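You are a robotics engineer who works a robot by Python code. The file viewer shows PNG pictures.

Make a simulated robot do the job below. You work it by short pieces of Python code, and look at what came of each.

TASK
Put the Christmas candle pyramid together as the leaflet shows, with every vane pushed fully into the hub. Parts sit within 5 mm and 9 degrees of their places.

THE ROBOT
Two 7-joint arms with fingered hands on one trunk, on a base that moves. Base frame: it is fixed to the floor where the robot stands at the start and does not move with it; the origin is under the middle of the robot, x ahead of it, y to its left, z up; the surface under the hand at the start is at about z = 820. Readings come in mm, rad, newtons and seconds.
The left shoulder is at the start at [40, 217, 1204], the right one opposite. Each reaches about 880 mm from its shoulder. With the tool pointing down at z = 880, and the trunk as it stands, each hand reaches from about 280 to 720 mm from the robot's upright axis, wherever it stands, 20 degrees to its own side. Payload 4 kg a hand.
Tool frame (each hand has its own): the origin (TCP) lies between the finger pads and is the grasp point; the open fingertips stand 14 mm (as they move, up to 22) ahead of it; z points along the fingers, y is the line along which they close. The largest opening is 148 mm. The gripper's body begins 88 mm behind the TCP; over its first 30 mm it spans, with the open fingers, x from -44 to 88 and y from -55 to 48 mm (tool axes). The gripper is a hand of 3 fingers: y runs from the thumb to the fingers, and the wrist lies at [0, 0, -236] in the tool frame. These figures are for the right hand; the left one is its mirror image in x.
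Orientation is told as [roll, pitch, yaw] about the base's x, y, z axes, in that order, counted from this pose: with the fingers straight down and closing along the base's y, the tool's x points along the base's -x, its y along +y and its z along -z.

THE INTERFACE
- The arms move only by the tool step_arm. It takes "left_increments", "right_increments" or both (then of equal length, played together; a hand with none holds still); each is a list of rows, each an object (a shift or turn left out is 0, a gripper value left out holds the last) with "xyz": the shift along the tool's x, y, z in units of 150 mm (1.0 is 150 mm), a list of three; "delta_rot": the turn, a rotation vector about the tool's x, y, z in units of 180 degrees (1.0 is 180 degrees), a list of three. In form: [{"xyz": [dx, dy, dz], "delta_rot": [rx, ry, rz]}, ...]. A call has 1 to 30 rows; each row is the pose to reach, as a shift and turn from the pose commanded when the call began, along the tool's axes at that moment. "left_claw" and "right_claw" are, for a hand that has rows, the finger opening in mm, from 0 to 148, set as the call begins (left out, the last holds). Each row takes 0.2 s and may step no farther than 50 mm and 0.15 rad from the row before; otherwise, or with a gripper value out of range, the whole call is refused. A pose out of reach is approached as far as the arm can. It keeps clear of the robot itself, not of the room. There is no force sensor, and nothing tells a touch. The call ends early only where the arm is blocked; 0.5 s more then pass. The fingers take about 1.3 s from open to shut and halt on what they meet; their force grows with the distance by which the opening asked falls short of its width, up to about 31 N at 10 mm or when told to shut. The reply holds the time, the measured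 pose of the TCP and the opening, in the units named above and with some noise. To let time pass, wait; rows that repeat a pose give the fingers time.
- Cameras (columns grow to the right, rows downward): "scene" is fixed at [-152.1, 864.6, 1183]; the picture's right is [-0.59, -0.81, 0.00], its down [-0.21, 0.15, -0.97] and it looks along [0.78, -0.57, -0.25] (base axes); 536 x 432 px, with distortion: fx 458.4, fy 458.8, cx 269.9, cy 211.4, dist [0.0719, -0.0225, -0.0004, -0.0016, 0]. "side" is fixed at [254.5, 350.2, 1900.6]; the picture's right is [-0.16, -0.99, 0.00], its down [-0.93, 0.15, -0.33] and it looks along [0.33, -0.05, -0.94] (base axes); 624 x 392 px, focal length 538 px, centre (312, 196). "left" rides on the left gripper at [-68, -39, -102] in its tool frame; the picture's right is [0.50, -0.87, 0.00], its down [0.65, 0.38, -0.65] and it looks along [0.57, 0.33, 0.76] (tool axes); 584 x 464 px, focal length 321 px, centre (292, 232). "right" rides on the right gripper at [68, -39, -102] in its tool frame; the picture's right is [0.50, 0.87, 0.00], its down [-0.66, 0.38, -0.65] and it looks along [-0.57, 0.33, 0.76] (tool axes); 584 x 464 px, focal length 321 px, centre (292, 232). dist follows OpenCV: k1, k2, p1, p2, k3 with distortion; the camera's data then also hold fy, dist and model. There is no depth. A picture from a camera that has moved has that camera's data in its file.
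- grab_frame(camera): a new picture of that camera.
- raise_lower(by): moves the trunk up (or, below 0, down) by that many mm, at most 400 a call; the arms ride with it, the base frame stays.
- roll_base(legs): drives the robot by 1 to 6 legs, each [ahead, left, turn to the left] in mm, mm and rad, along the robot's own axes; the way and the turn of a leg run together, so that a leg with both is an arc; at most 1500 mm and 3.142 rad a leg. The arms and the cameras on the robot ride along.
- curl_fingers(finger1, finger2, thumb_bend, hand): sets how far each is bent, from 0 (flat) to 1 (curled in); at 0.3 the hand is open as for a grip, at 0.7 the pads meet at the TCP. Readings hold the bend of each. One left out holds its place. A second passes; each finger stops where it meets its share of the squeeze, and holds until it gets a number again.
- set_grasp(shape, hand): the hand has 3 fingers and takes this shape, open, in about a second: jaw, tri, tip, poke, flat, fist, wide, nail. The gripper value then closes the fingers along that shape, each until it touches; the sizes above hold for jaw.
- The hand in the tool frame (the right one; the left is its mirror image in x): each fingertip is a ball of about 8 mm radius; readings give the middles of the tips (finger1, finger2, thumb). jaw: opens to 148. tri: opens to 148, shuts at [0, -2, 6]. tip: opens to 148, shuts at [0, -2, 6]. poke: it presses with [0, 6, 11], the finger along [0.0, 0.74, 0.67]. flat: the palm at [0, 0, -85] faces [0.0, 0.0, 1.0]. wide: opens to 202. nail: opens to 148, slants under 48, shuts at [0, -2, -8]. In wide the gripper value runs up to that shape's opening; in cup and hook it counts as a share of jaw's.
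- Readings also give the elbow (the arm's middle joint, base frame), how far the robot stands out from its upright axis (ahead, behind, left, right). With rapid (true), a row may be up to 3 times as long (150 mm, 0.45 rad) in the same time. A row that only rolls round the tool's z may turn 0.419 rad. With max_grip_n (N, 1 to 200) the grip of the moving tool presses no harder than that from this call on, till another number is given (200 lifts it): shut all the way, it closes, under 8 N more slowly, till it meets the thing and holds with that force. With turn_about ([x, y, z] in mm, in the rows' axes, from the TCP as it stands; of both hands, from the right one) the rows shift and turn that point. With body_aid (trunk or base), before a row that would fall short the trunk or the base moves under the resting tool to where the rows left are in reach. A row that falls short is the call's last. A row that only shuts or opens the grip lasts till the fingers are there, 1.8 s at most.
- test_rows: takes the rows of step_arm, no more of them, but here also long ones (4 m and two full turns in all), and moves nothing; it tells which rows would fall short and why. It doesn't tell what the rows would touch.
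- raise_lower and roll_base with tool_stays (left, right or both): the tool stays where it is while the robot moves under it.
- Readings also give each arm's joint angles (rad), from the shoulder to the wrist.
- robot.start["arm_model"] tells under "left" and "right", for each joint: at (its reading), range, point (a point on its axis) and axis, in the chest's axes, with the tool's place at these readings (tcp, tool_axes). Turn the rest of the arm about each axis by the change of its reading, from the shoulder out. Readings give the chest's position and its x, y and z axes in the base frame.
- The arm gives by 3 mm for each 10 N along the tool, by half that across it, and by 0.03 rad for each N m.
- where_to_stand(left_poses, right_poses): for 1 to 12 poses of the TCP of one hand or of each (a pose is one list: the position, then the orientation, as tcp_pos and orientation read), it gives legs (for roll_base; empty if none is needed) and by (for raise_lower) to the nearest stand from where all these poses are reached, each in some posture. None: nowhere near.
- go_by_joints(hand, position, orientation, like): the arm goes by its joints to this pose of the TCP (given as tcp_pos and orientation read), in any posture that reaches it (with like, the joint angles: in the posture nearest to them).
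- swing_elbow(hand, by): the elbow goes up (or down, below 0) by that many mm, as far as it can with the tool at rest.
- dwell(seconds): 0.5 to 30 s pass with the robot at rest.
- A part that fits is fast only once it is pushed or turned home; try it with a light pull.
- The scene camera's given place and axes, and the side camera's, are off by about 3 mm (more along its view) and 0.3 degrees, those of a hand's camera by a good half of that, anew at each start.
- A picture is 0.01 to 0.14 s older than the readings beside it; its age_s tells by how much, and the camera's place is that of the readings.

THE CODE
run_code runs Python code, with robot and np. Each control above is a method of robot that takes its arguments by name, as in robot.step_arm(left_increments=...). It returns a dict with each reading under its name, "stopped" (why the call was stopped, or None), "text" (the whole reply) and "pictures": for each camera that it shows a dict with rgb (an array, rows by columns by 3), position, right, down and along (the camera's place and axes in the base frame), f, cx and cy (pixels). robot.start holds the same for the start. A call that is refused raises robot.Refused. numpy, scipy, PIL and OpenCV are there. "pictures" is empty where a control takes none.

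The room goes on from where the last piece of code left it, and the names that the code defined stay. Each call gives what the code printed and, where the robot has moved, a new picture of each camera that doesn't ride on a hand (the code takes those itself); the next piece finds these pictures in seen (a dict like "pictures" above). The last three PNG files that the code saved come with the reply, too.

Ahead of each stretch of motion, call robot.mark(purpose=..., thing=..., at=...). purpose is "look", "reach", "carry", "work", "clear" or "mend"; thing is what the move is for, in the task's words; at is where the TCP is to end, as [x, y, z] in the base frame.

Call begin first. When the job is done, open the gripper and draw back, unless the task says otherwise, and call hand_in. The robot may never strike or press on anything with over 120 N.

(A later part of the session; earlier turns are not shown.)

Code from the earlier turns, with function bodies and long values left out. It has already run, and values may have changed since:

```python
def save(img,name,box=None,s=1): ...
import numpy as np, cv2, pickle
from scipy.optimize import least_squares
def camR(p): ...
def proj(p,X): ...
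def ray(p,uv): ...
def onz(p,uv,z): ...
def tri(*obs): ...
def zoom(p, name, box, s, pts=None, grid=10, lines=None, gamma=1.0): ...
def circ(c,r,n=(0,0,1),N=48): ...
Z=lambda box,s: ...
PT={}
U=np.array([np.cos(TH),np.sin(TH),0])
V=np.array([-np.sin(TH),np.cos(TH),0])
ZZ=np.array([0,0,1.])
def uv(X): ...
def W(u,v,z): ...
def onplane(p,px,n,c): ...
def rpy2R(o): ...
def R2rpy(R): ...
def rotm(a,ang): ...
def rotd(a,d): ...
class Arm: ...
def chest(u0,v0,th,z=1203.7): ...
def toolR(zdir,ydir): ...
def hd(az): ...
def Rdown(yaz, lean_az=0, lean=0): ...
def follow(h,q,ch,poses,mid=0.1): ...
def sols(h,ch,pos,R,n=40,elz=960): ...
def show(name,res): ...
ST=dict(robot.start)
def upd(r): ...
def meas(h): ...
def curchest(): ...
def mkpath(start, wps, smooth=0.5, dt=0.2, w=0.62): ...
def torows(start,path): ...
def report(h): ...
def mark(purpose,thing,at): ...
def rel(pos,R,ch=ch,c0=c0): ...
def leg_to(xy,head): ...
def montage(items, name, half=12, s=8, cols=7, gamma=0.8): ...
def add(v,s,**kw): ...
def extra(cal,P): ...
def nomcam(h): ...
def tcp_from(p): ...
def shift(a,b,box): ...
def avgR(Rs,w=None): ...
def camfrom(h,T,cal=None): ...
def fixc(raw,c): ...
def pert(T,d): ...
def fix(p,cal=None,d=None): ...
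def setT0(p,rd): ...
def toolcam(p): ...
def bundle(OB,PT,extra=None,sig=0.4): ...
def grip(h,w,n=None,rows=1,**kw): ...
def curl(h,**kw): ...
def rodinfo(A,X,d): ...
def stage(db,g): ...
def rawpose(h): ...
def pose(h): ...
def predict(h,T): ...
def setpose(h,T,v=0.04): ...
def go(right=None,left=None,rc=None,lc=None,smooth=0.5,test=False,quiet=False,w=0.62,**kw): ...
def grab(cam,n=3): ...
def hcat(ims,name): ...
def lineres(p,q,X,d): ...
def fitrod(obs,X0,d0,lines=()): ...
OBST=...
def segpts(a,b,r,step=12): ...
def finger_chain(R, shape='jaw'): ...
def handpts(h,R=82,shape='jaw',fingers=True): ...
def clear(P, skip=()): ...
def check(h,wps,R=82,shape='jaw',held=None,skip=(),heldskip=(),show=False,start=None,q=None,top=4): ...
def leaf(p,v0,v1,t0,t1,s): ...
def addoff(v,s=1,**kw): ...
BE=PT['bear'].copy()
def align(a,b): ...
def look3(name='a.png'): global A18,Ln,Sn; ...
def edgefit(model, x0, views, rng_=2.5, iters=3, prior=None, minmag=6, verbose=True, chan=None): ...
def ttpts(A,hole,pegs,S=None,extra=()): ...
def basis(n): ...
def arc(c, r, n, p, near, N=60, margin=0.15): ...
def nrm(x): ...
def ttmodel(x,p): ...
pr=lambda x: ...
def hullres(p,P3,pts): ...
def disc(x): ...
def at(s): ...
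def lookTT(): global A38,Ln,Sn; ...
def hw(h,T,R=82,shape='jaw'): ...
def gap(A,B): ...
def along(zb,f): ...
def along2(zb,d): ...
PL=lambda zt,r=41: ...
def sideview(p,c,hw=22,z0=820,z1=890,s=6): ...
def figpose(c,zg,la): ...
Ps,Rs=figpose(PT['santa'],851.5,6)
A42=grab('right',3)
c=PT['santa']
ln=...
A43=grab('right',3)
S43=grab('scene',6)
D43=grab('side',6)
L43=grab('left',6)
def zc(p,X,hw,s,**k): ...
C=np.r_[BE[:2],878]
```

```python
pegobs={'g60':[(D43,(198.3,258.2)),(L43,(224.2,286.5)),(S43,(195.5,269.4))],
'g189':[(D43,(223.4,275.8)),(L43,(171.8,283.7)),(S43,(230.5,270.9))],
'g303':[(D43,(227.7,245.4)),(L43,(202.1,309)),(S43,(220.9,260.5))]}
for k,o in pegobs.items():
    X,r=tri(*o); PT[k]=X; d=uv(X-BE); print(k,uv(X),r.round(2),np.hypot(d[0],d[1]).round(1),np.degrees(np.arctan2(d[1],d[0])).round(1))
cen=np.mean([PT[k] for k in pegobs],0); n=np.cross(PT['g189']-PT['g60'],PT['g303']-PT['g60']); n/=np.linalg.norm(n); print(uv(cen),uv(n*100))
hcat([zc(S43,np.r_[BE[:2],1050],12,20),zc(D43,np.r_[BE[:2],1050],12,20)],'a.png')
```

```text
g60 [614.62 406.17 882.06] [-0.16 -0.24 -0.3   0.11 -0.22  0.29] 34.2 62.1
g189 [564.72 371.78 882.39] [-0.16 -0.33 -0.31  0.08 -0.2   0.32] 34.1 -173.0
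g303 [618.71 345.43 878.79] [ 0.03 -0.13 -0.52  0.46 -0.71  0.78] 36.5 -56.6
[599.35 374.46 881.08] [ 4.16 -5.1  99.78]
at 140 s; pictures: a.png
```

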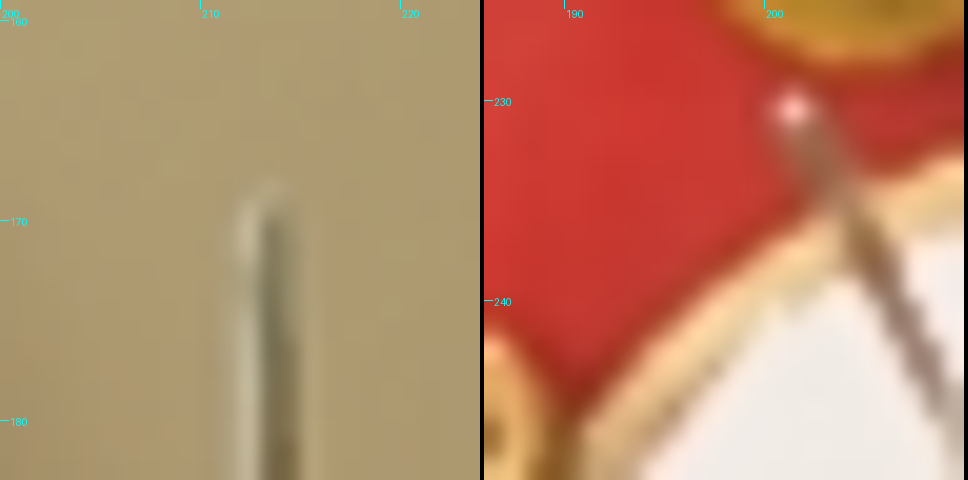

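```python
Tg=pose('right')
def tohand(T,X): return (np.atleast_2d(X)-T[0])@T[1]
def toworld(T,X): return np.atleast_2d(X)@T[1].T+T[0]
heldS=[(*tohand(Tg,np.r_[PT['santa'][:2],z])[0],12) for z in (837,850,865)]
g=PT['g60']
P1,R1=figpose(g,886+12+26,62)
wps=[(Tg[0]+[0,0,125],Tg[1],150),(W(715,290,985),Rdown(222,42,14),260),(W(690,425,975),R1,200),(P1+[0,0,12]+hd(62)*6,R1,130),(P1,R1,50)]
check('right',wps,R=17,held=heldS,skip=('santa',),show=True,top=6)
go(right=wps,test=True)
```

```text
0 [ 1.38  1.22 -1.99  1.78 -1.91  1.33  0.64] 0.0 [ 580. -178. 1246.]
4 [ 1.54  1.31 -1.84  1.91 -1.98  1.69  0.54] 0.0 [ 567. -202. 1275.]
8 [ 1.58  0.78 -1.83  1.48 -1.94  1.81  0.19] 0.0 [ 635.  -23. 1281.]
12 [ 1.55  0.19 -1.92  0.75 -1.89  1.9  -0.43] 0.0 [ 592.  186. 1269.]
16 [ 1.5   0.12 -1.89  0.9  -1.93  1.83 -0.29] 0.0 [ 578.  208. 1252.]
19 [ 1.48  0.15 -1.88  1.   -1.94  1.78 -0.2 ] 0.0 [ 583.  198. 1244.]
clear: [(('hand', 'shaft'), 0, 19), (('held', 'table_tt'), 1, 19), (('held', 'table'), 5, 0), (('hand', 'k2'), 6, 0), (('hand', 'table_tt'), 12, 19), (('held', 'shaft'), 12, 19)] q [ 1.48  0.15 -1.88  1.   -1.94  1.78 -0.2 ] err 0.0
20 rows: ok
at 140 s; pictures: scene, side
```

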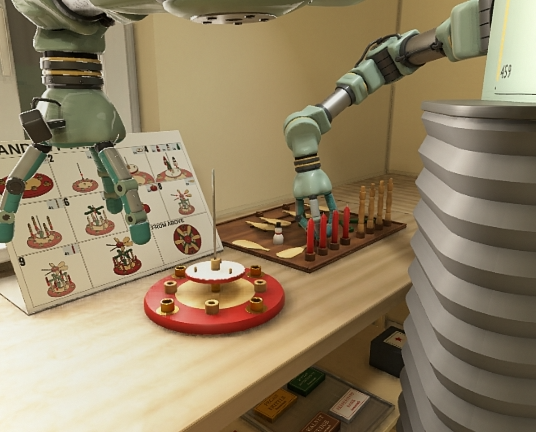

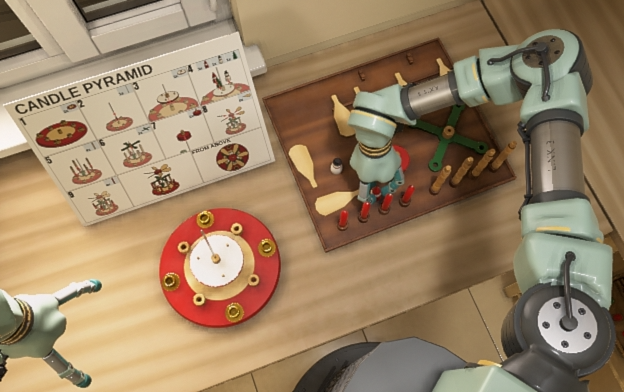

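```python
mark('carry','Santa figure',P1)
go(right=[(Tg[0]+[0,0,25],Tg[1],80)],smooth=0.3)
A44=grab('right',3)
hcat([zoom(A43,None,(240,130,350,280),5),zoom(A44,None,(240,130,350,280),5)],'a.png'); print(ST['right_fingertips'])
```

```text
right uv [625.    25.09 883.04] xyz [605.31 157.66 883.04] z [-0.24 -0.03 -0.97] y [-0.96 -0.1   0.24] w 18.7 q [ 1.45  1.25 -2.02  1.83 -1.92  1.37  0.64] el [ 573. -184. 1260.] t 140.9
  raw miss [-1.38  0.45  0.3 ] rot deg [-0.04 -0.1   0.  ] rows 4
[[13.8, 7.8, 5.6], [-14.4, 9.3, 6.5], [0.3, -16.3, 4.5]]
at 141 s; pictures: scene, side, a.png
```

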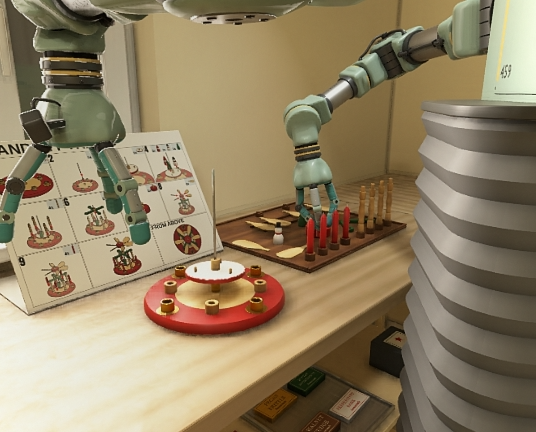

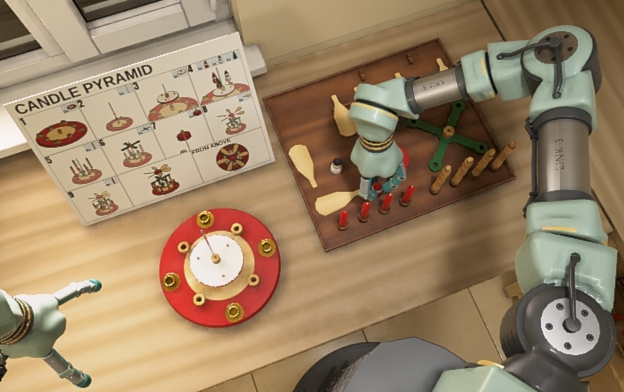

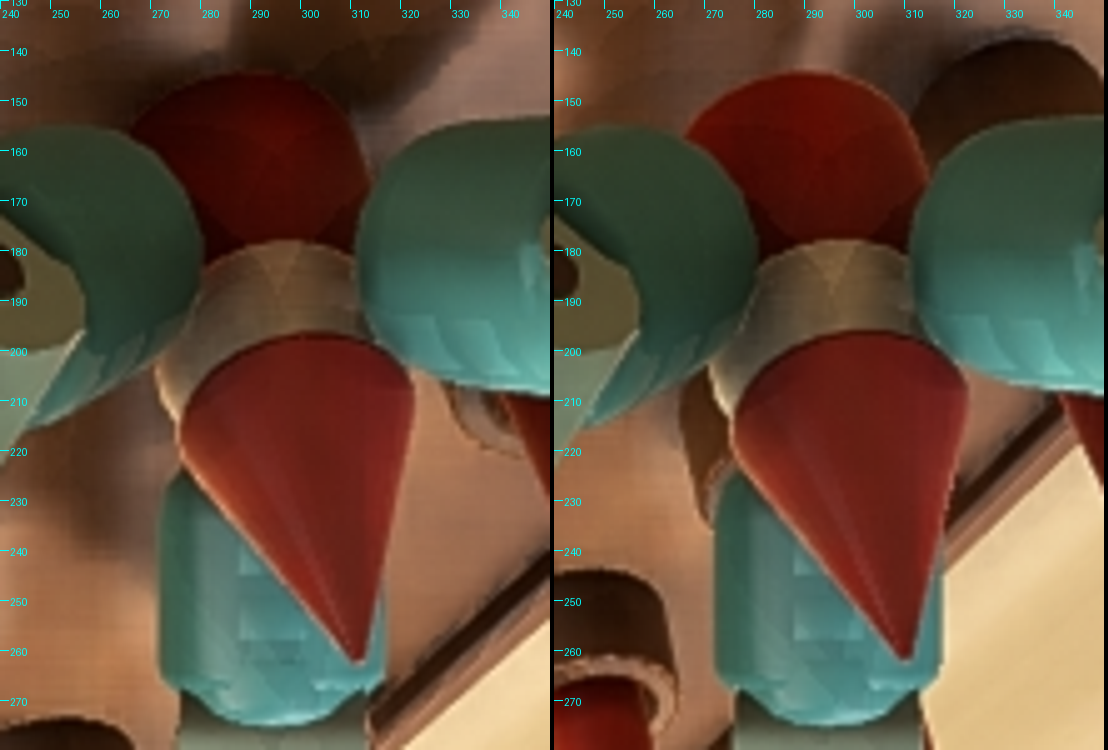

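```python
go(right=wps)
def look(n=4): return grab('scene',n),grab('side',n),grab('left',n),grab('right',n)
S45,D45,L45,A45=look()
T=pose('right'); X=toworld(T,[0,0,15])[0]
hcat([zc(S45,X,36,10),zc(L45,X,50,7)],'a.png'); hcat([zoom(A45,None,(220,90,370,280),5)],'b.png')
```

```text
right uv [616.39 407.2  929.38] xyz [515.49 529.16 929.38] z [-0.11 -0.21 -0.97] y [-0.46 -0.86  0.24] w 17.5 q [ 1.5   0.17 -1.95  1.06 -1.86  1.7  -0.14] el [ 584.  196. 1259.] t 145.9
  raw miss [ 1.1  -0.25 -0.44] rot deg [ 0.28 -0.08 -0.02] rows 20
at 146 s; pictures: scene, side, a.png, b.png
```

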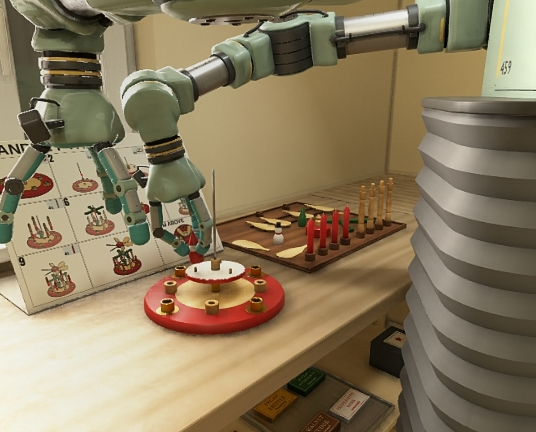

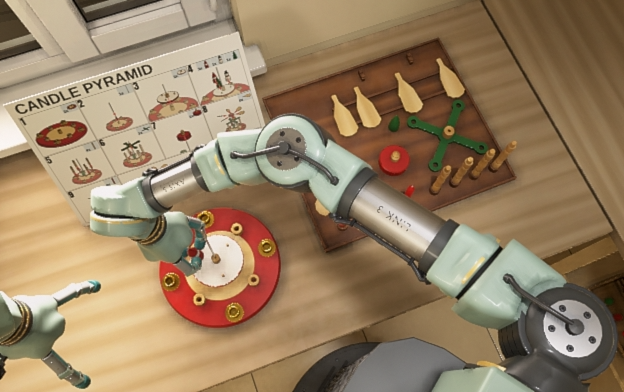

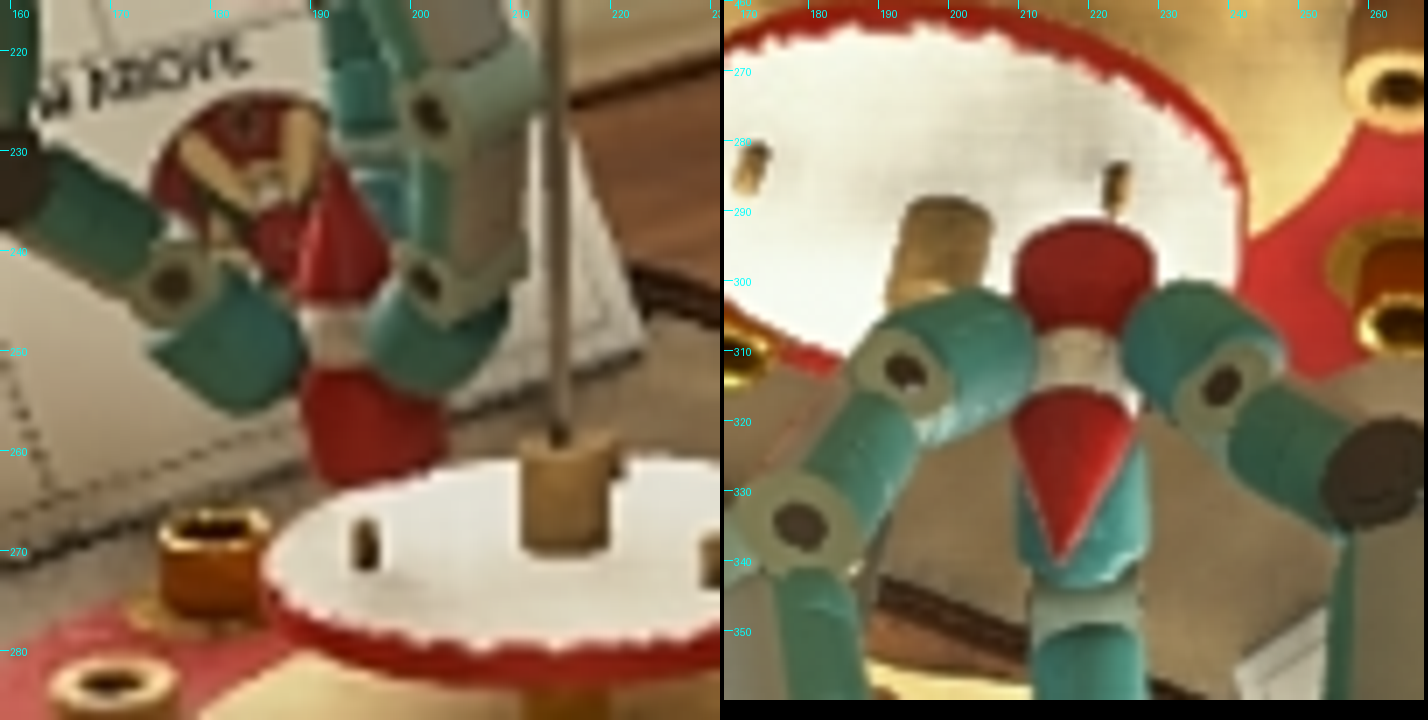

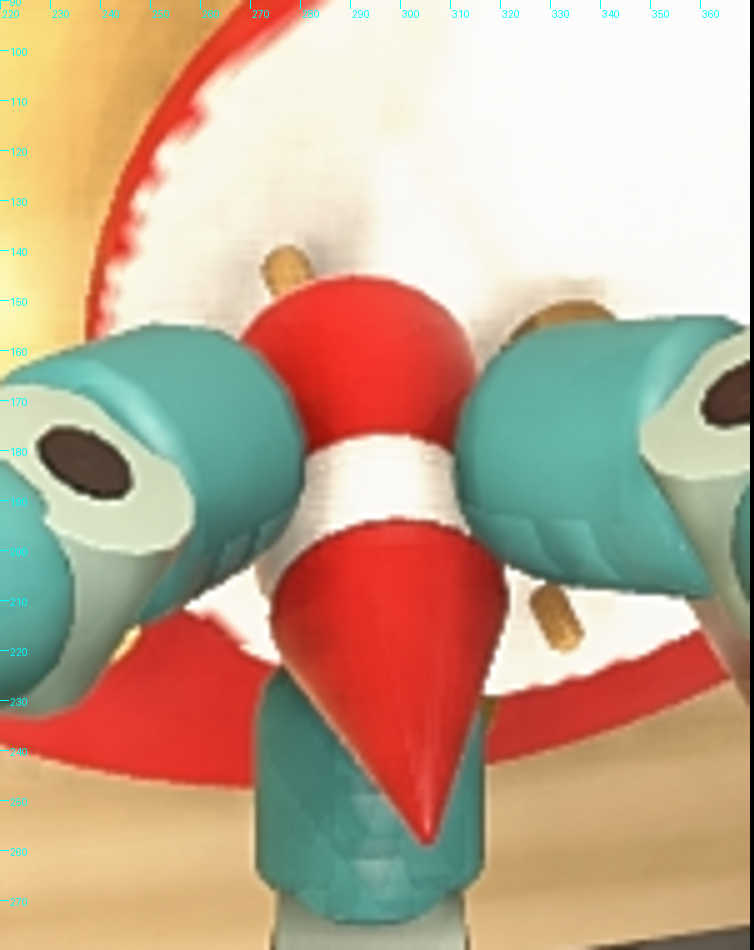

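```python
def axfrom(x): d=np.array([x[3],x[4],1.]); return x[:3],d/np.linalg.norm(d)
def fitfig(obs,X0,prof,tips=(),L=56.,d0=(0,0),free_r=True):
    # obs: (view, outline points of the hull of the circles prof=[(h,r)..]); tips: (view, px) of the apex at height L
    def f(x):
        b,d=axfrom(x); r=[]
        for o in obs:
            pr=o[2] if len(o)>2 else prof
            P3=np.vstack([circ(b+d*h,rr+x[5],d,60) for h,rr in pr]); r.append(hullres(o[0],P3,np.array(o[1],float)))
        for p,q in tips: r.append(2*(proj(p,b+d*(L+x[6]))[0]-q))
        r.append([x[5]/0.7,x[6]/1.5]); return np.concatenate(r)
    s=least_squares(f,np.r_[X0,d0,0,0],loss='soft_l1',f_scale=0.7,diff_step=None,x_scale=[1,1,1,.02,.02,1,1]); b,d=axfrom(s.x)
    print('bottom',uv(b),'axis',uv(d*100),'dr,dL',s.x[5:].round(2),'res',s.fun.round(1)); return b,d
b,d=fitfig([(A45,[(268.5,159),(272,153.5),(280,147.5),(291,144.7),(302,146.8),(310,153),(314.5,162)]),
 (L45,[(209.3,298),(211.5,294),(219,291.2),(227,293.8),(229.6,298.5),(209.4,302)]),
 (S45,[(189,256),(190,262),(193,263.8),(203.6,258.5),(203.3,255)])],np.r_[g[:2],898],[(0,12),(19,12)],
 tips=[(S45,(191.8,232.2)),(L45,(215.8,340)),(A45,(305.6,259.2))])
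pg=[np.array([g-n*4.5,g+n*4.5]),circ(g-n*4.5,2.3,n),circ(g+n*3,2.3,n)]
ln=[circ(b,12,d),circ(b+19*d,12,d),np.array([b-15*d,b+56*d])]+pg
hcat([zc(S45,b,22,14,lines=ln),zc(L45,b,30,10,lines=ln),zc(A45,b,40,7,lines=ln)],'a.png'); print(uv(g),uv(n*100))
```

```text
bottom [613.77 402.33 897.53] axis [ 2.64 11.14 99.34] dr,dL [-0.66  0.21] res [-0.4 -0.2 -0.   0.2  0.1 -0.3  0.   0.1 -0.   0.3  0.   0.1 -0.6  0.4  0.4  0.4  0.   0.2  1.2 -4.7 -1.8  0.9 -0.5 -0.4 -0.9  0.1]
[614.62 406.17 882.06] [ 4.16 -5.1  99.78]
at 146 s; pictures: a.png
```

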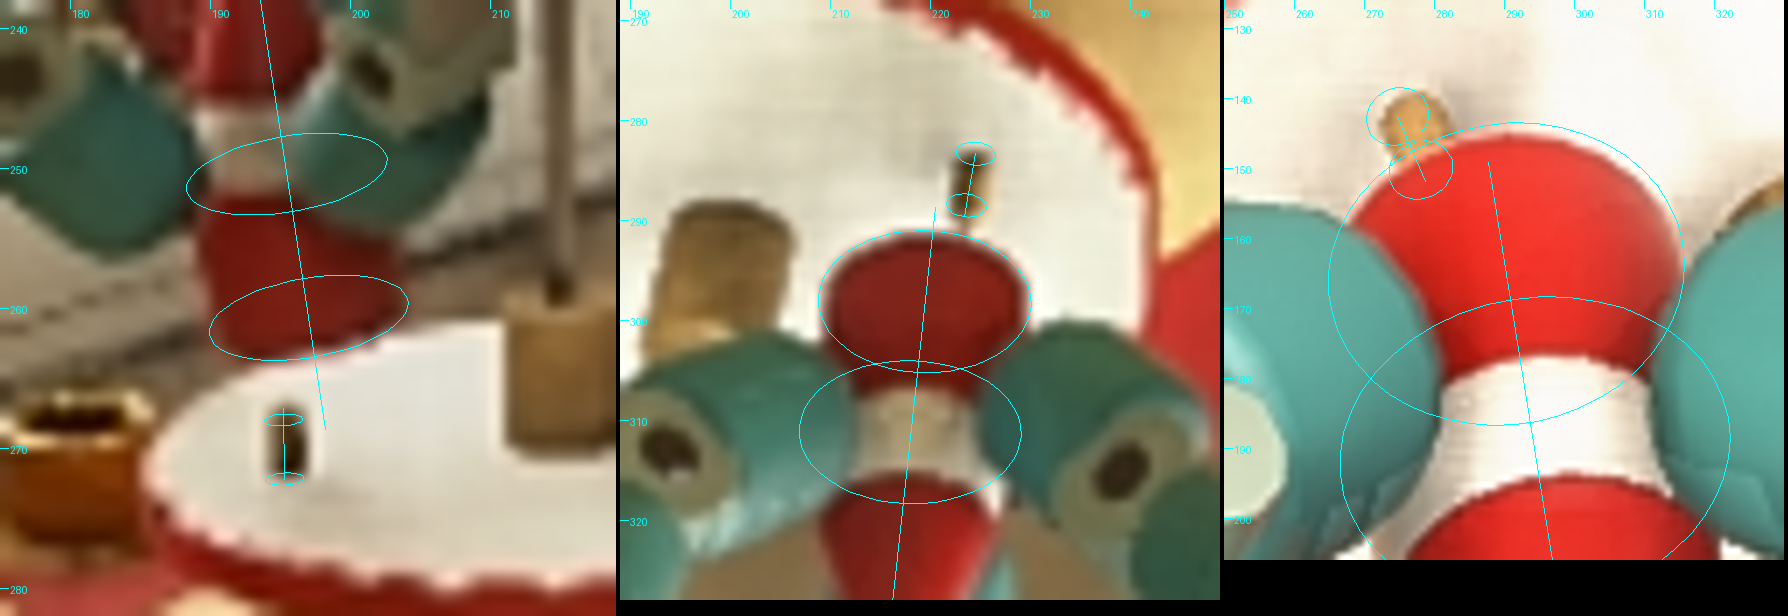

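```python
def refhand(p,obs,sp=0.7,sr=2.):
    # corrects a hand view's pose from known points
    def f(d):
        q=fix(p,None,d); return np.r_[np.concatenate([(proj(q,X)[0]-np.array(px))/0.6 for X,px in obs]),d[:3]/sp,d[3:]/sr]
    s=least_squares(f,np.zeros(6),loss='soft_l1'); print('hand corr',uv(s.x[:3]),s.x[3:].round(1),'res',(s.fun[:-6]*0.6).round(1)); return fix(p,None,s.x)
A45c=refhand(A45,[(g-n*4.5,(277,143.7)),(PT['g303'],(331,213.5))])
b,d=fitfig([(A45c,[(268.5,159),(272,153.5),(280,147.5),(291,144.7),(302,146.8),(310,153),(314.5,162)]),
 (L45,[(209.3,298),(211.5,294),(219,291.2),(227,293.8),(229.6,298.5),(209.4,302)]),
 (S45,[(189,256),(190,262),(193,263.8),(203.6,258.5),(203.3,255)])],np.r_[g[:2],898],[(0,12),(19,11.5)],
 tips=[(L45,(215.8,340)),(A45c,(305.6,259.2))])
TOP,r=tri((S43,(213.3,169.2)),(D43,(201.5,230.5))); print('shaft top',uv(TOP),r)
def shaftgap(T,top,R=17,h='right',shape='jaw'):
    H=handpts(h,R,shape); Pw=toworld(T,H[:,:3]); S=np.array(segpts(BE,top,2,3))[:,:3]
    D=np.linalg.norm(Pw[:,None]-S[None],axis=2)-H[:,3:4]-2; i,j=np.unravel_index(D.argmin(),D.shape); return D.min().round(1),H[i].round(),S[j,2].round()
T=A45c['T']; print(shaftgap(T,TOP))
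def place(T,b,d,bt,dt):
    Q=align(d,dt); return (bt+Q@(T[0]-b),Q@T[1])
for f in (0,0.3,0.6,1):
    dt=d*(1-f)+ZZ*f; dt/=np.linalg.norm(dt)
    print(f,[shaftgap(place(T,b,d,g+n*h,dt),TOP)[0] for h in (8,-4.5)])
hcat([zoom(S45,None,(140,130,240,240),7),zoom(L45,None,(150,300,290,464),5),zoom(A45,None,(200,130,584,464),2)],'a.png')
```

```text
hand corr [ 1.25 -0.02  0.3 ] [ 0.2 -0.2  0.9] res [ -2.3   0.9  57.4 -82.9]
bottom [614.24 402.06 897.02] axis [ 2.54 11.1  99.35] dr,dL [-0.47  0.43] res [-0.4 -0.1  0.2  0.4  0.1 -0.4 -0.2  0.2 -0.   0.1 -0.3 -0.3 -0.3  0.4  0.2  0.1  0.   0.3 -1.2  0.9 -0.2 -0.3 -0.7  0.3]
shaft top [ 607.31  366.96 1051.13] [-0.43 -0.12  0.39  0.2 ]
(np.float64(14.2), array([   0.,   34., -101.,   16.]), np.float64(1033.0))
0 [np.float64(17.7), np.float64(17.7)]
0.3 [np.float64(12.9), np.float64(13.0)]
0.6 [np.float64(8.1), np.float64(8.2)]
1 [np.float64(1.8), np.float64(1.9)]
at 146 s; pictures: none, as the robot has not moved
```

```python
A45c=refhand(A45,[(g-n*4.5,(277,143.7)),(PT['g189'],(331,213.5))])
b,d=fitfig([(A45c,[(268.5,159),(272,153.5),(280,147.5),(291,144.7),(302,146.8),(310,153),(314.5,162)]),
 (L45,[(209.3,298),(211.5,294),(219,291.2),(227,293.8),(229.6,298.5),(209.4,302)]),
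 (S45,[(189,256),(190,262),(193,263.8),(203.6,258.5),(203.3,255)])],np.r_[g[:2],898],[(0,12),(19,11.5)],
 tips=[(L45,(215.8,340)),(A45c,(305.6,259.2))])
hcat([zoom(S45,None,(140,130,240,240),6),zoom(L45,None,(150,300,290,464),4),zoom(A45,None,(200,130,584,464),2)],'c.png')
```

```text
hand corr [ 0.41  0.86 -0.35] [ 0.3 -0.1  0.2] res [-0.4 -0.   0.2 -0.2]
bottom [613.87 403.06 897.23] axis [ 3.24 11.25 99.31] dr,dL [-0.5   0.28] res [-0.3  0.1  0.3  0.5  0.2 -0.5 -0.4  0.3 -0.2 -0.3 -0.8 -0.5 -0.2  0.1 -0.1 -0.   0.3  0.7 -0.1  0.1 -0.  -0.1 -0.7  0.2]
at 146 s; pictures: c.png
```

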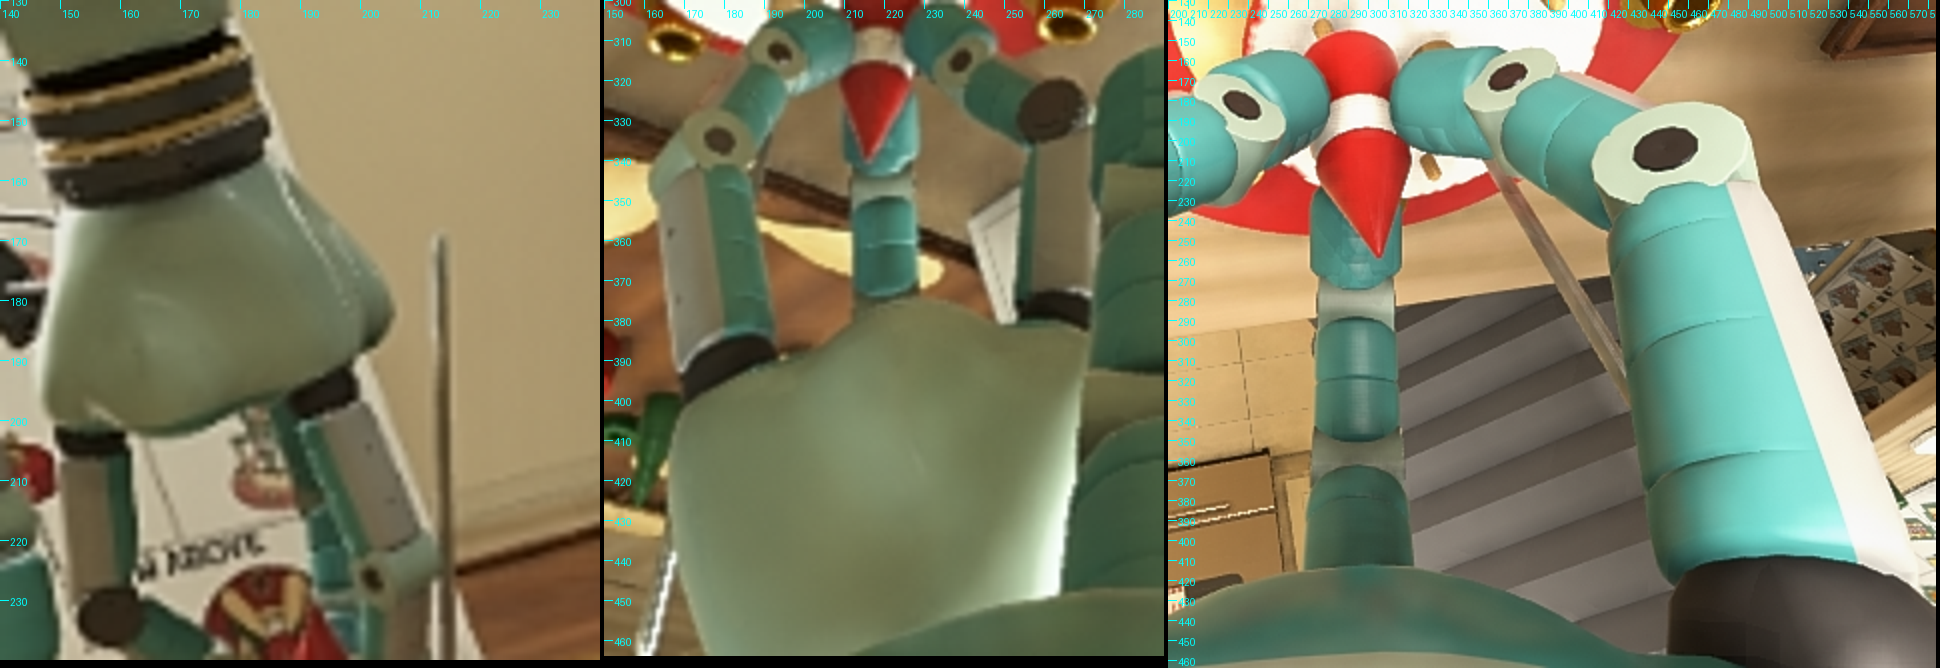

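```python
T=A45c['T']; setpose('right',T,0.1)
bh,dh=tohand(T,b)[0],T[1].T@d
dt=0.03*U+0.01*V+ZZ; dt/=np.linalg.norm(dt)
gt=g+n*4.5
T1=place(T,b,d,gt+2.5*ZZ,dt); print(shaftgap(T1,TOP))
go(right=[(*T1,25)],smooth=0.3)
S46,D46,L46,A46=look()
A46c=refhand(A46,[]) if False else A46
T=A46['T']; b=toworld(T,bh)[0]; d=T[1]@dh; print(uv(b),uv(d*100),uv(gt))
ln=[circ(b,11.5,d),np.array([b-10*d,b+56*d])]+pg
hcat([zc(S46,b+15*ZZ,22,12,lines=ln),zc(L46,b+15*ZZ,34,8,lines=ln),zoom(A46,None,(250,130,350,270),6,lines=ln)],'a.png')
```

```text
(np.float64(3.7), array([   0.,   34., -101.,   16.]), np.float64(1024.0))
right uv [618.02 407.33 921.71] xyz [517.06 529.64 921.71] z [-0.11 -0.11 -0.99] y [-0.46 -0.88  0.15] w 16.9 q [ 1.48  0.24 -1.9   1.16 -1.88  1.6  -0.06] el [ 600.  169. 1252.] t 147.2
  raw miss [ 0.79 -0.7   1.11] rot deg [-0.54  0.05  0.02] rows 4
[615.15 405.47 889.57] [ 3.04  1.47 99.94] [614.8  405.94 886.55]
at 147 s; pictures: scene, side, a.png
```

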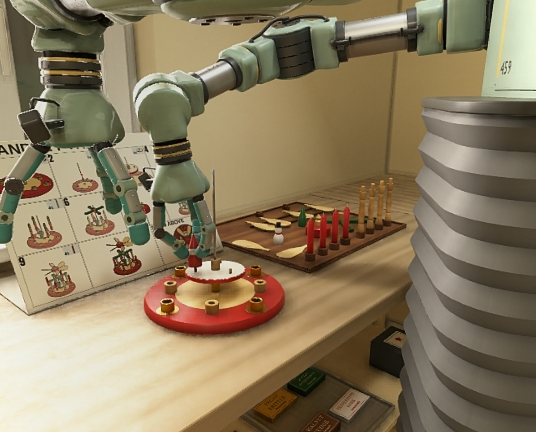

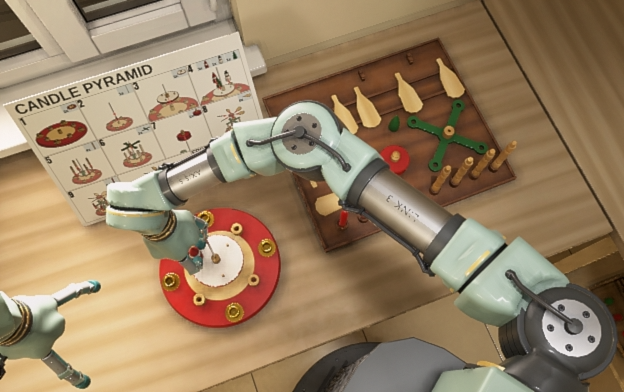

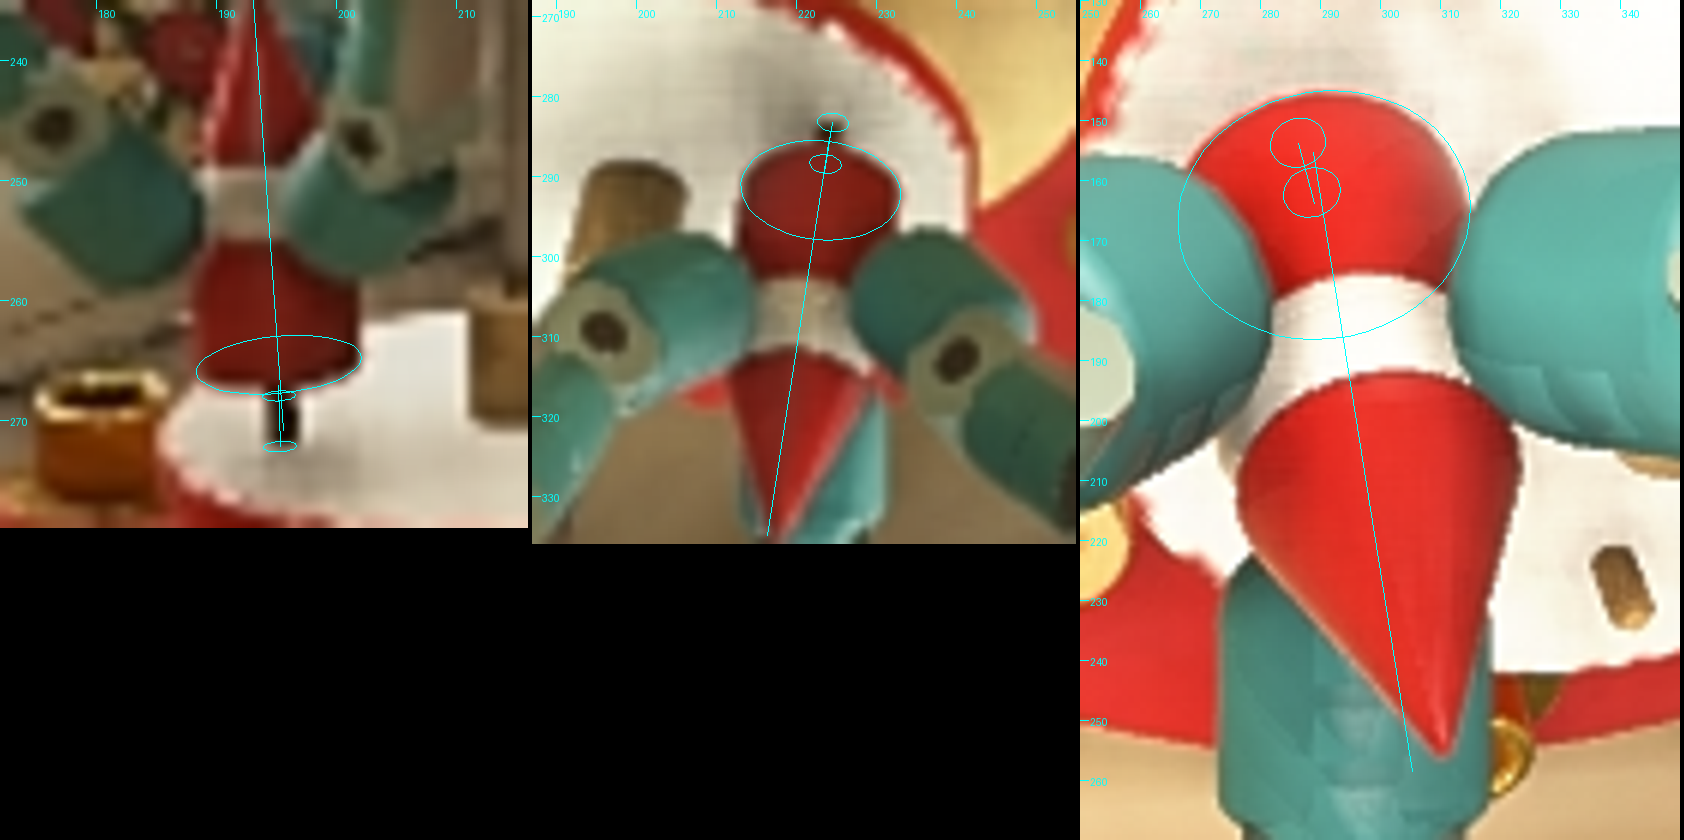

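```python
T=pose('right')
go(right=[(T[0]-13*ZZ+0.3*V-0.4*U,T[1],14)],smooth=0.3)
S47,D47,L47,A47=look()
T=A47['T']; b=toworld(T,bh)[0]; d=T[1]@dh; print(uv(b),uv(d*100),uv(gt),ST['right_fingertips'])
ln=[circ(b,11.5,d),np.array([b-10*d,b+56*d])]
hcat([zc(S47,np.r_[BE[:2],895],40,9,lines=ln),zc(L47,b+15*ZZ,40,7,lines=ln),zoom(A47,None,(250,130,350,270),5,lines=ln)],'a.png')
```

```text
right uv [617.61 407.7  908.27] xyz [516.58 529.91 908.27] z [-0.11 -0.11 -0.99] y [-0.46 -0.88  0.15] w 18.7 q [ 1.46  0.23 -1.9   1.14 -1.88  1.58 -0.07] el [ 596.  173. 1243.] t 149.2
  raw miss [-0.02  0.17 -1.02] rot deg [-0.31  0.07  0.06] rows 7
[614.72 405.76 876.13] [ 3.1   1.74 99.94] [614.8  405.94 886.55] [[14.2, 7.9, 6.4], [-14.4, 9.3, 5.6], [-0.4, -14.5, 5.3]]
at 149 s; pictures: scene, side, a.png
```

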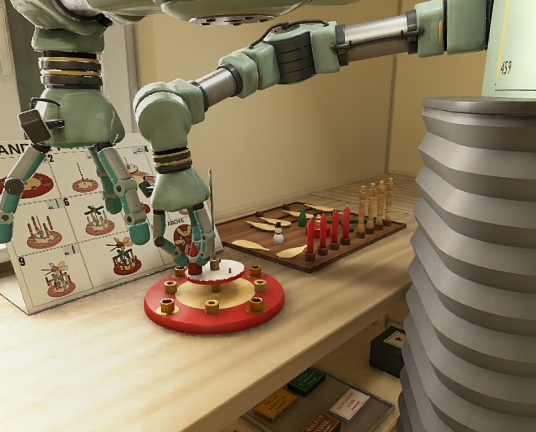

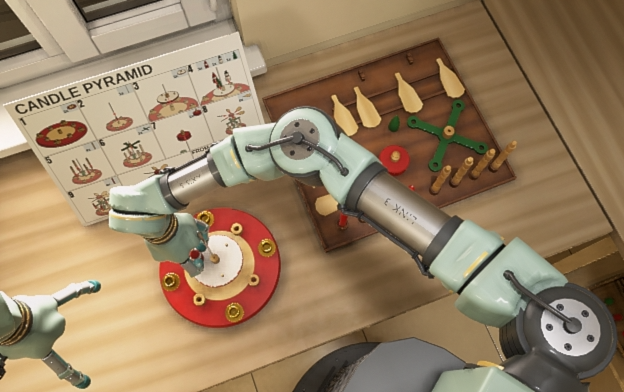

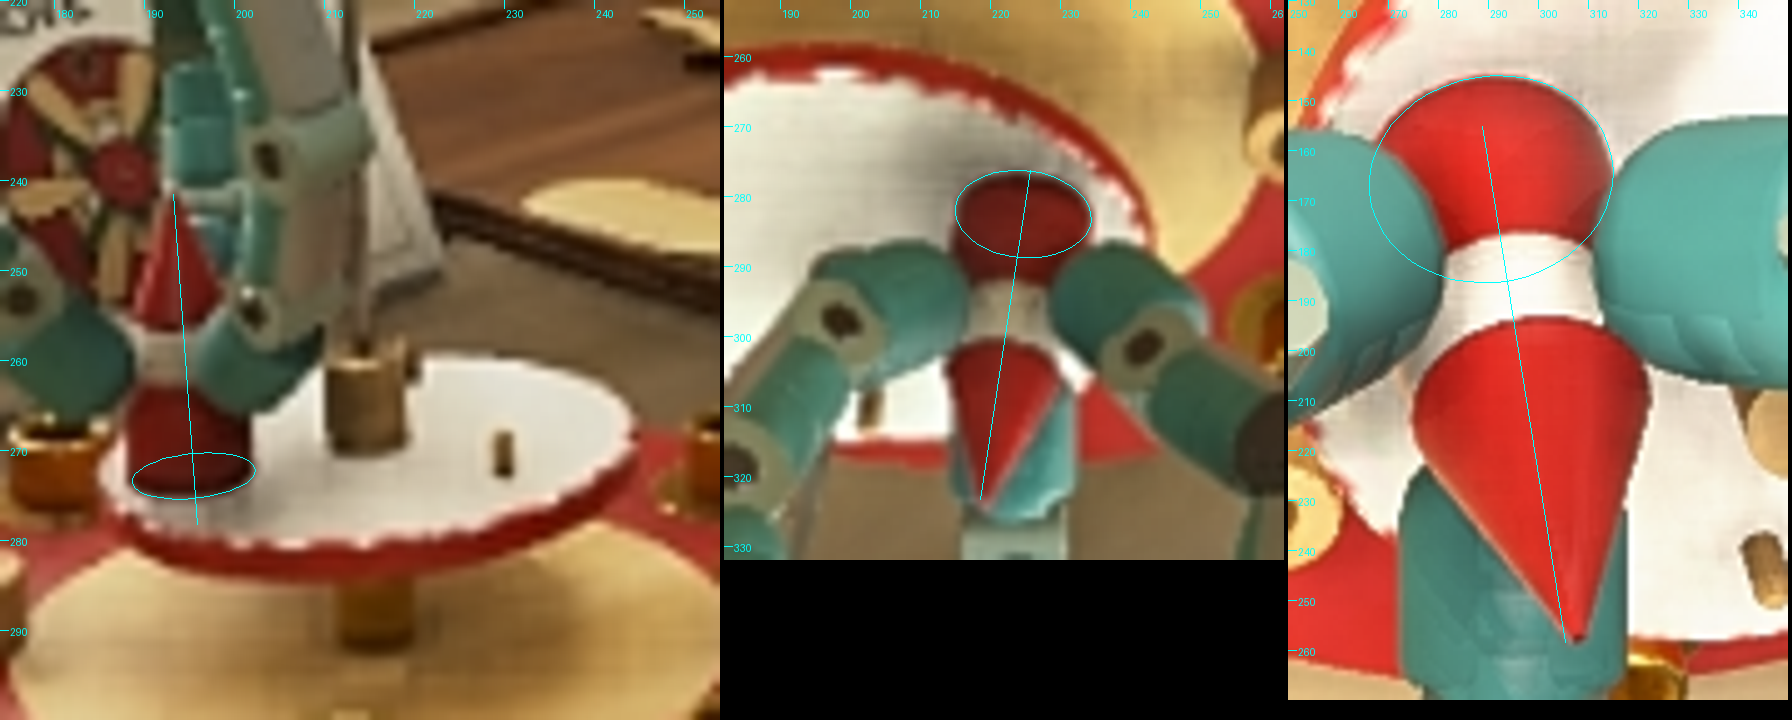

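```python
T=pose('right')
go(right=[(T[0]-3.2*ZZ+0.3*hd(62),T[1],10)],smooth=0.2)
S48,D48,L48,A48=look()
T=A48['T']; b=toworld(T,bh)[0]; d=T[1]@dh; print(uv(b),uv(d*100),uv(gt),ST['right_fingertips'])
ln=[circ(b,11.5,d),np.array([b-10*d,b+56*d])]
hcat([zc(S48,np.r_[BE[:2],895],40,9,lines=ln),zc(L48,b+15*ZZ,40,7,lines=ln),zoom(A48,None,(250,130,350,270),5,lines=ln)],'a.png')
```

```text
right uv [617.82 407.97 905.72] xyz [516.73 530.22 905.72] z [-0.11 -0.12 -0.99] y [-0.46 -0.88  0.15] w 19.3 q [ 1.46  0.23 -1.9   1.13 -1.88  1.58 -0.07] el [ 595.  174. 1242.] t 149.9
  raw miss [0.18 0.01 1.62] rot deg [-0.08 -0.02  0.02] rows 3
[614.94 406.   873.59] [ 3.09  1.81 99.94] [614.8  405.94 886.55] [[14.6, 8.7, 5.1], [-15.3, 8.1, 4.7], [-0.3, -16.9, 4.4]]
at 150 s; pictures: scene, side, a.png
```

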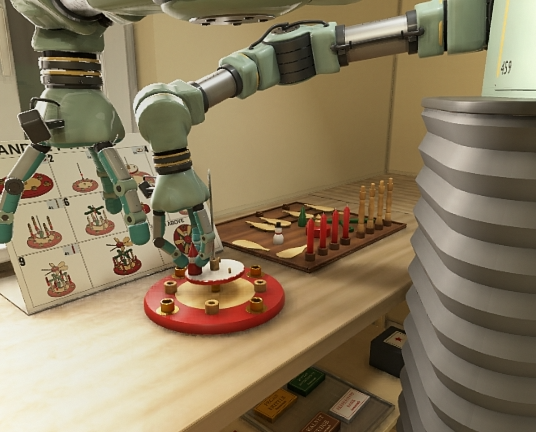

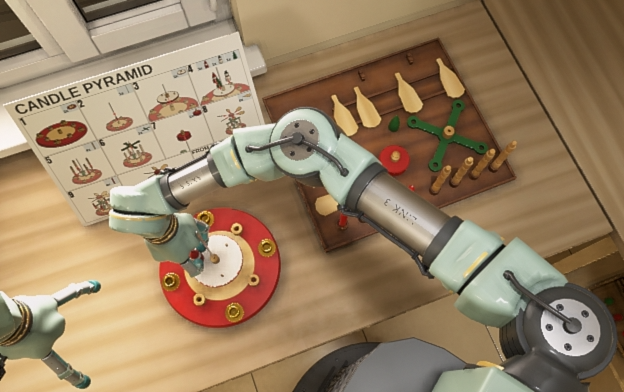

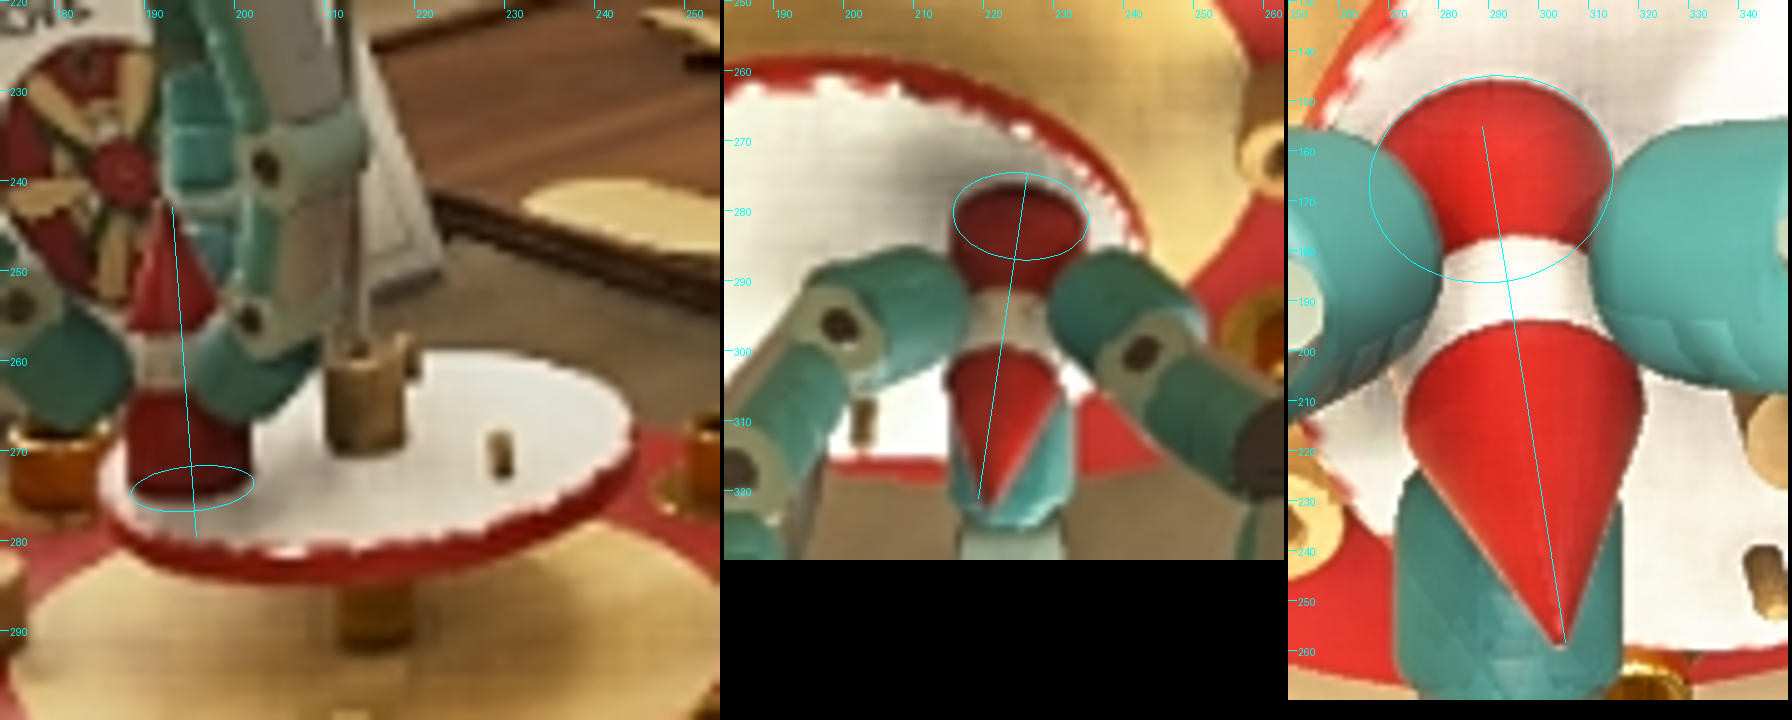

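```python
T=pose('right'); del OBST['santa']
OBST['fs']=(614.5,406.5,12,932)
TH_F=12
Pn,Rn=figpose(PT['snow'],841.5,-10)
wps=[(T[0]+45*ZZ+10*hd(62),T[1],90),(W(690,430,985),Rdown(238,58,10),200),(W(720,280,985),Rdown(205,25,11),260),(Pn+[0,0,110],Rn,260),(Pn+[0,0,50],Rn,150)]
check('right',wps,R=27,show=True,top=6)
if go(right=wps,test=True):
    mark('clear','Santa figure',wps[0][0]); grip('right',38)
    mark('reach','snowman figure',Pn); go(right=wps)
    S49,D49,L49,A49=look()
    c=PT['snow']; ln=[circ(np.r_[c[:2],838],12),circ(np.r_[c[:2],877],7),np.array([np.r_[c[:2],826],np.r_[c[:2],877]])]
    hcat([zc(S49,np.r_[BE[:2],895],40,9),zc(L49,np.r_[BE[:2],895],50,7),zc(D49,np.r_[BE[:2],885],36,9)],'a.png')
    hcat([zc(A49,np.r_[c[:2],850],70,6,lines=ln)],'b.png')
```

```text
0 [ 1.45  0.21 -1.9   1.09 -1.88  1.59 -0.1 ] 0.0 [ 594.  179. 1240.]
4 [ 1.54  0.15 -1.9   0.87 -1.85  1.74 -0.28] 0.0 [ 585.  202. 1272.]
8 [ 1.57  0.41 -1.87  1.04 -1.87  1.77  0.01] 0.0 [ 623.  116. 1283.]
12 [ 1.53  0.85 -1.8   1.42 -1.9   1.69  0.48] 0.0 [ 631.  -45. 1275.]
16 [ 1.37  1.11 -1.74  1.53 -1.9   1.54  0.7 ] 0.0 [ 600. -139. 1250.]
18 [ 1.31  1.09 -1.72  1.49 -1.9   1.49  0.7 ] 0.0 [ 600. -134. 1238.]
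clear: [(('hand', 'shaft'), -6, 0), (('hand', 'table_tt'), -6, 0), (('hand', 'fs'), 0, 2), (('hand', 'snow'), 4, 18), (('hand', 'base'), 23, 0), (('hand', 'table'), 46, 18)] q [ 1.31  1.09 -1.72  1.49 -1.9   1.49  0.7 ] err 0.0
19 rows: ok
right width 37.2 tips [[22.7, 13.5, 6.4], [-22.3, 13.1, 4.6], [0.1, -26.7, 6.0]] bend [0.6, 0.6, 0.6] t 151.1
right uv [707.46  78.56 896.04] xyz [674.49 227.46 896.04] z [-0.2   0.04 -0.98] y [-0.96  0.17  0.21] w 37.3 q [ 1.38  1.1  -1.84  1.52 -1.84  1.42  0.74] el [ 597. -141. 1252.] t 156.2
  raw miss [-1.41 -0.06 -1.34] rot deg [ 0.45 -0.14 -0.2 ] rows 19
at 156 s; pictures: scene, side, b.png
```

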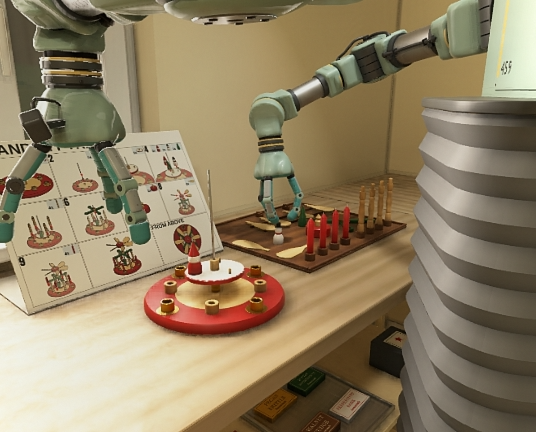

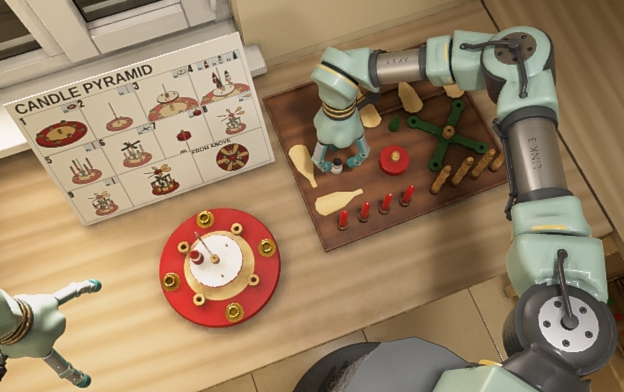

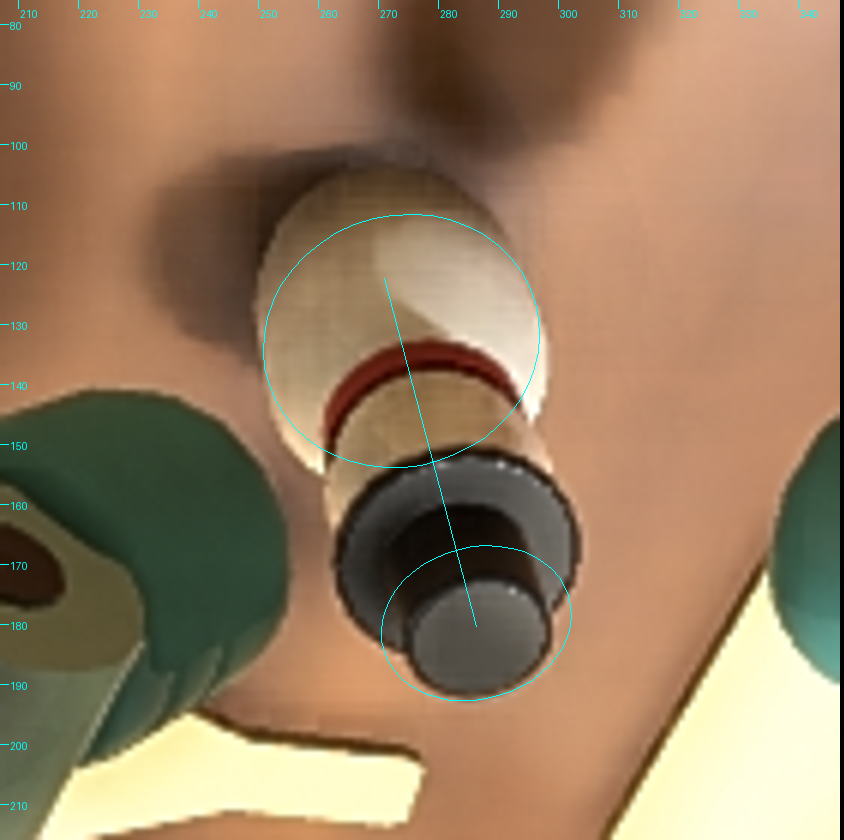

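```python
NI=[0]
def out(ims):
    NI[0]+=1; hcat(ims,'v%03d.png'%NI[0])
out([zc(S49,np.r_[BE[:2],895],40,9),zc(L49,np.r_[BE[:2],895],50,7),zc(D49,np.r_[BE[:2],885],36,9)])
out([zc(p,np.r_[BE[:2],1040],22,9) for p in (S48,D48,S49,D49)])
```

```text
at 156 s; pictures: v002.png
```

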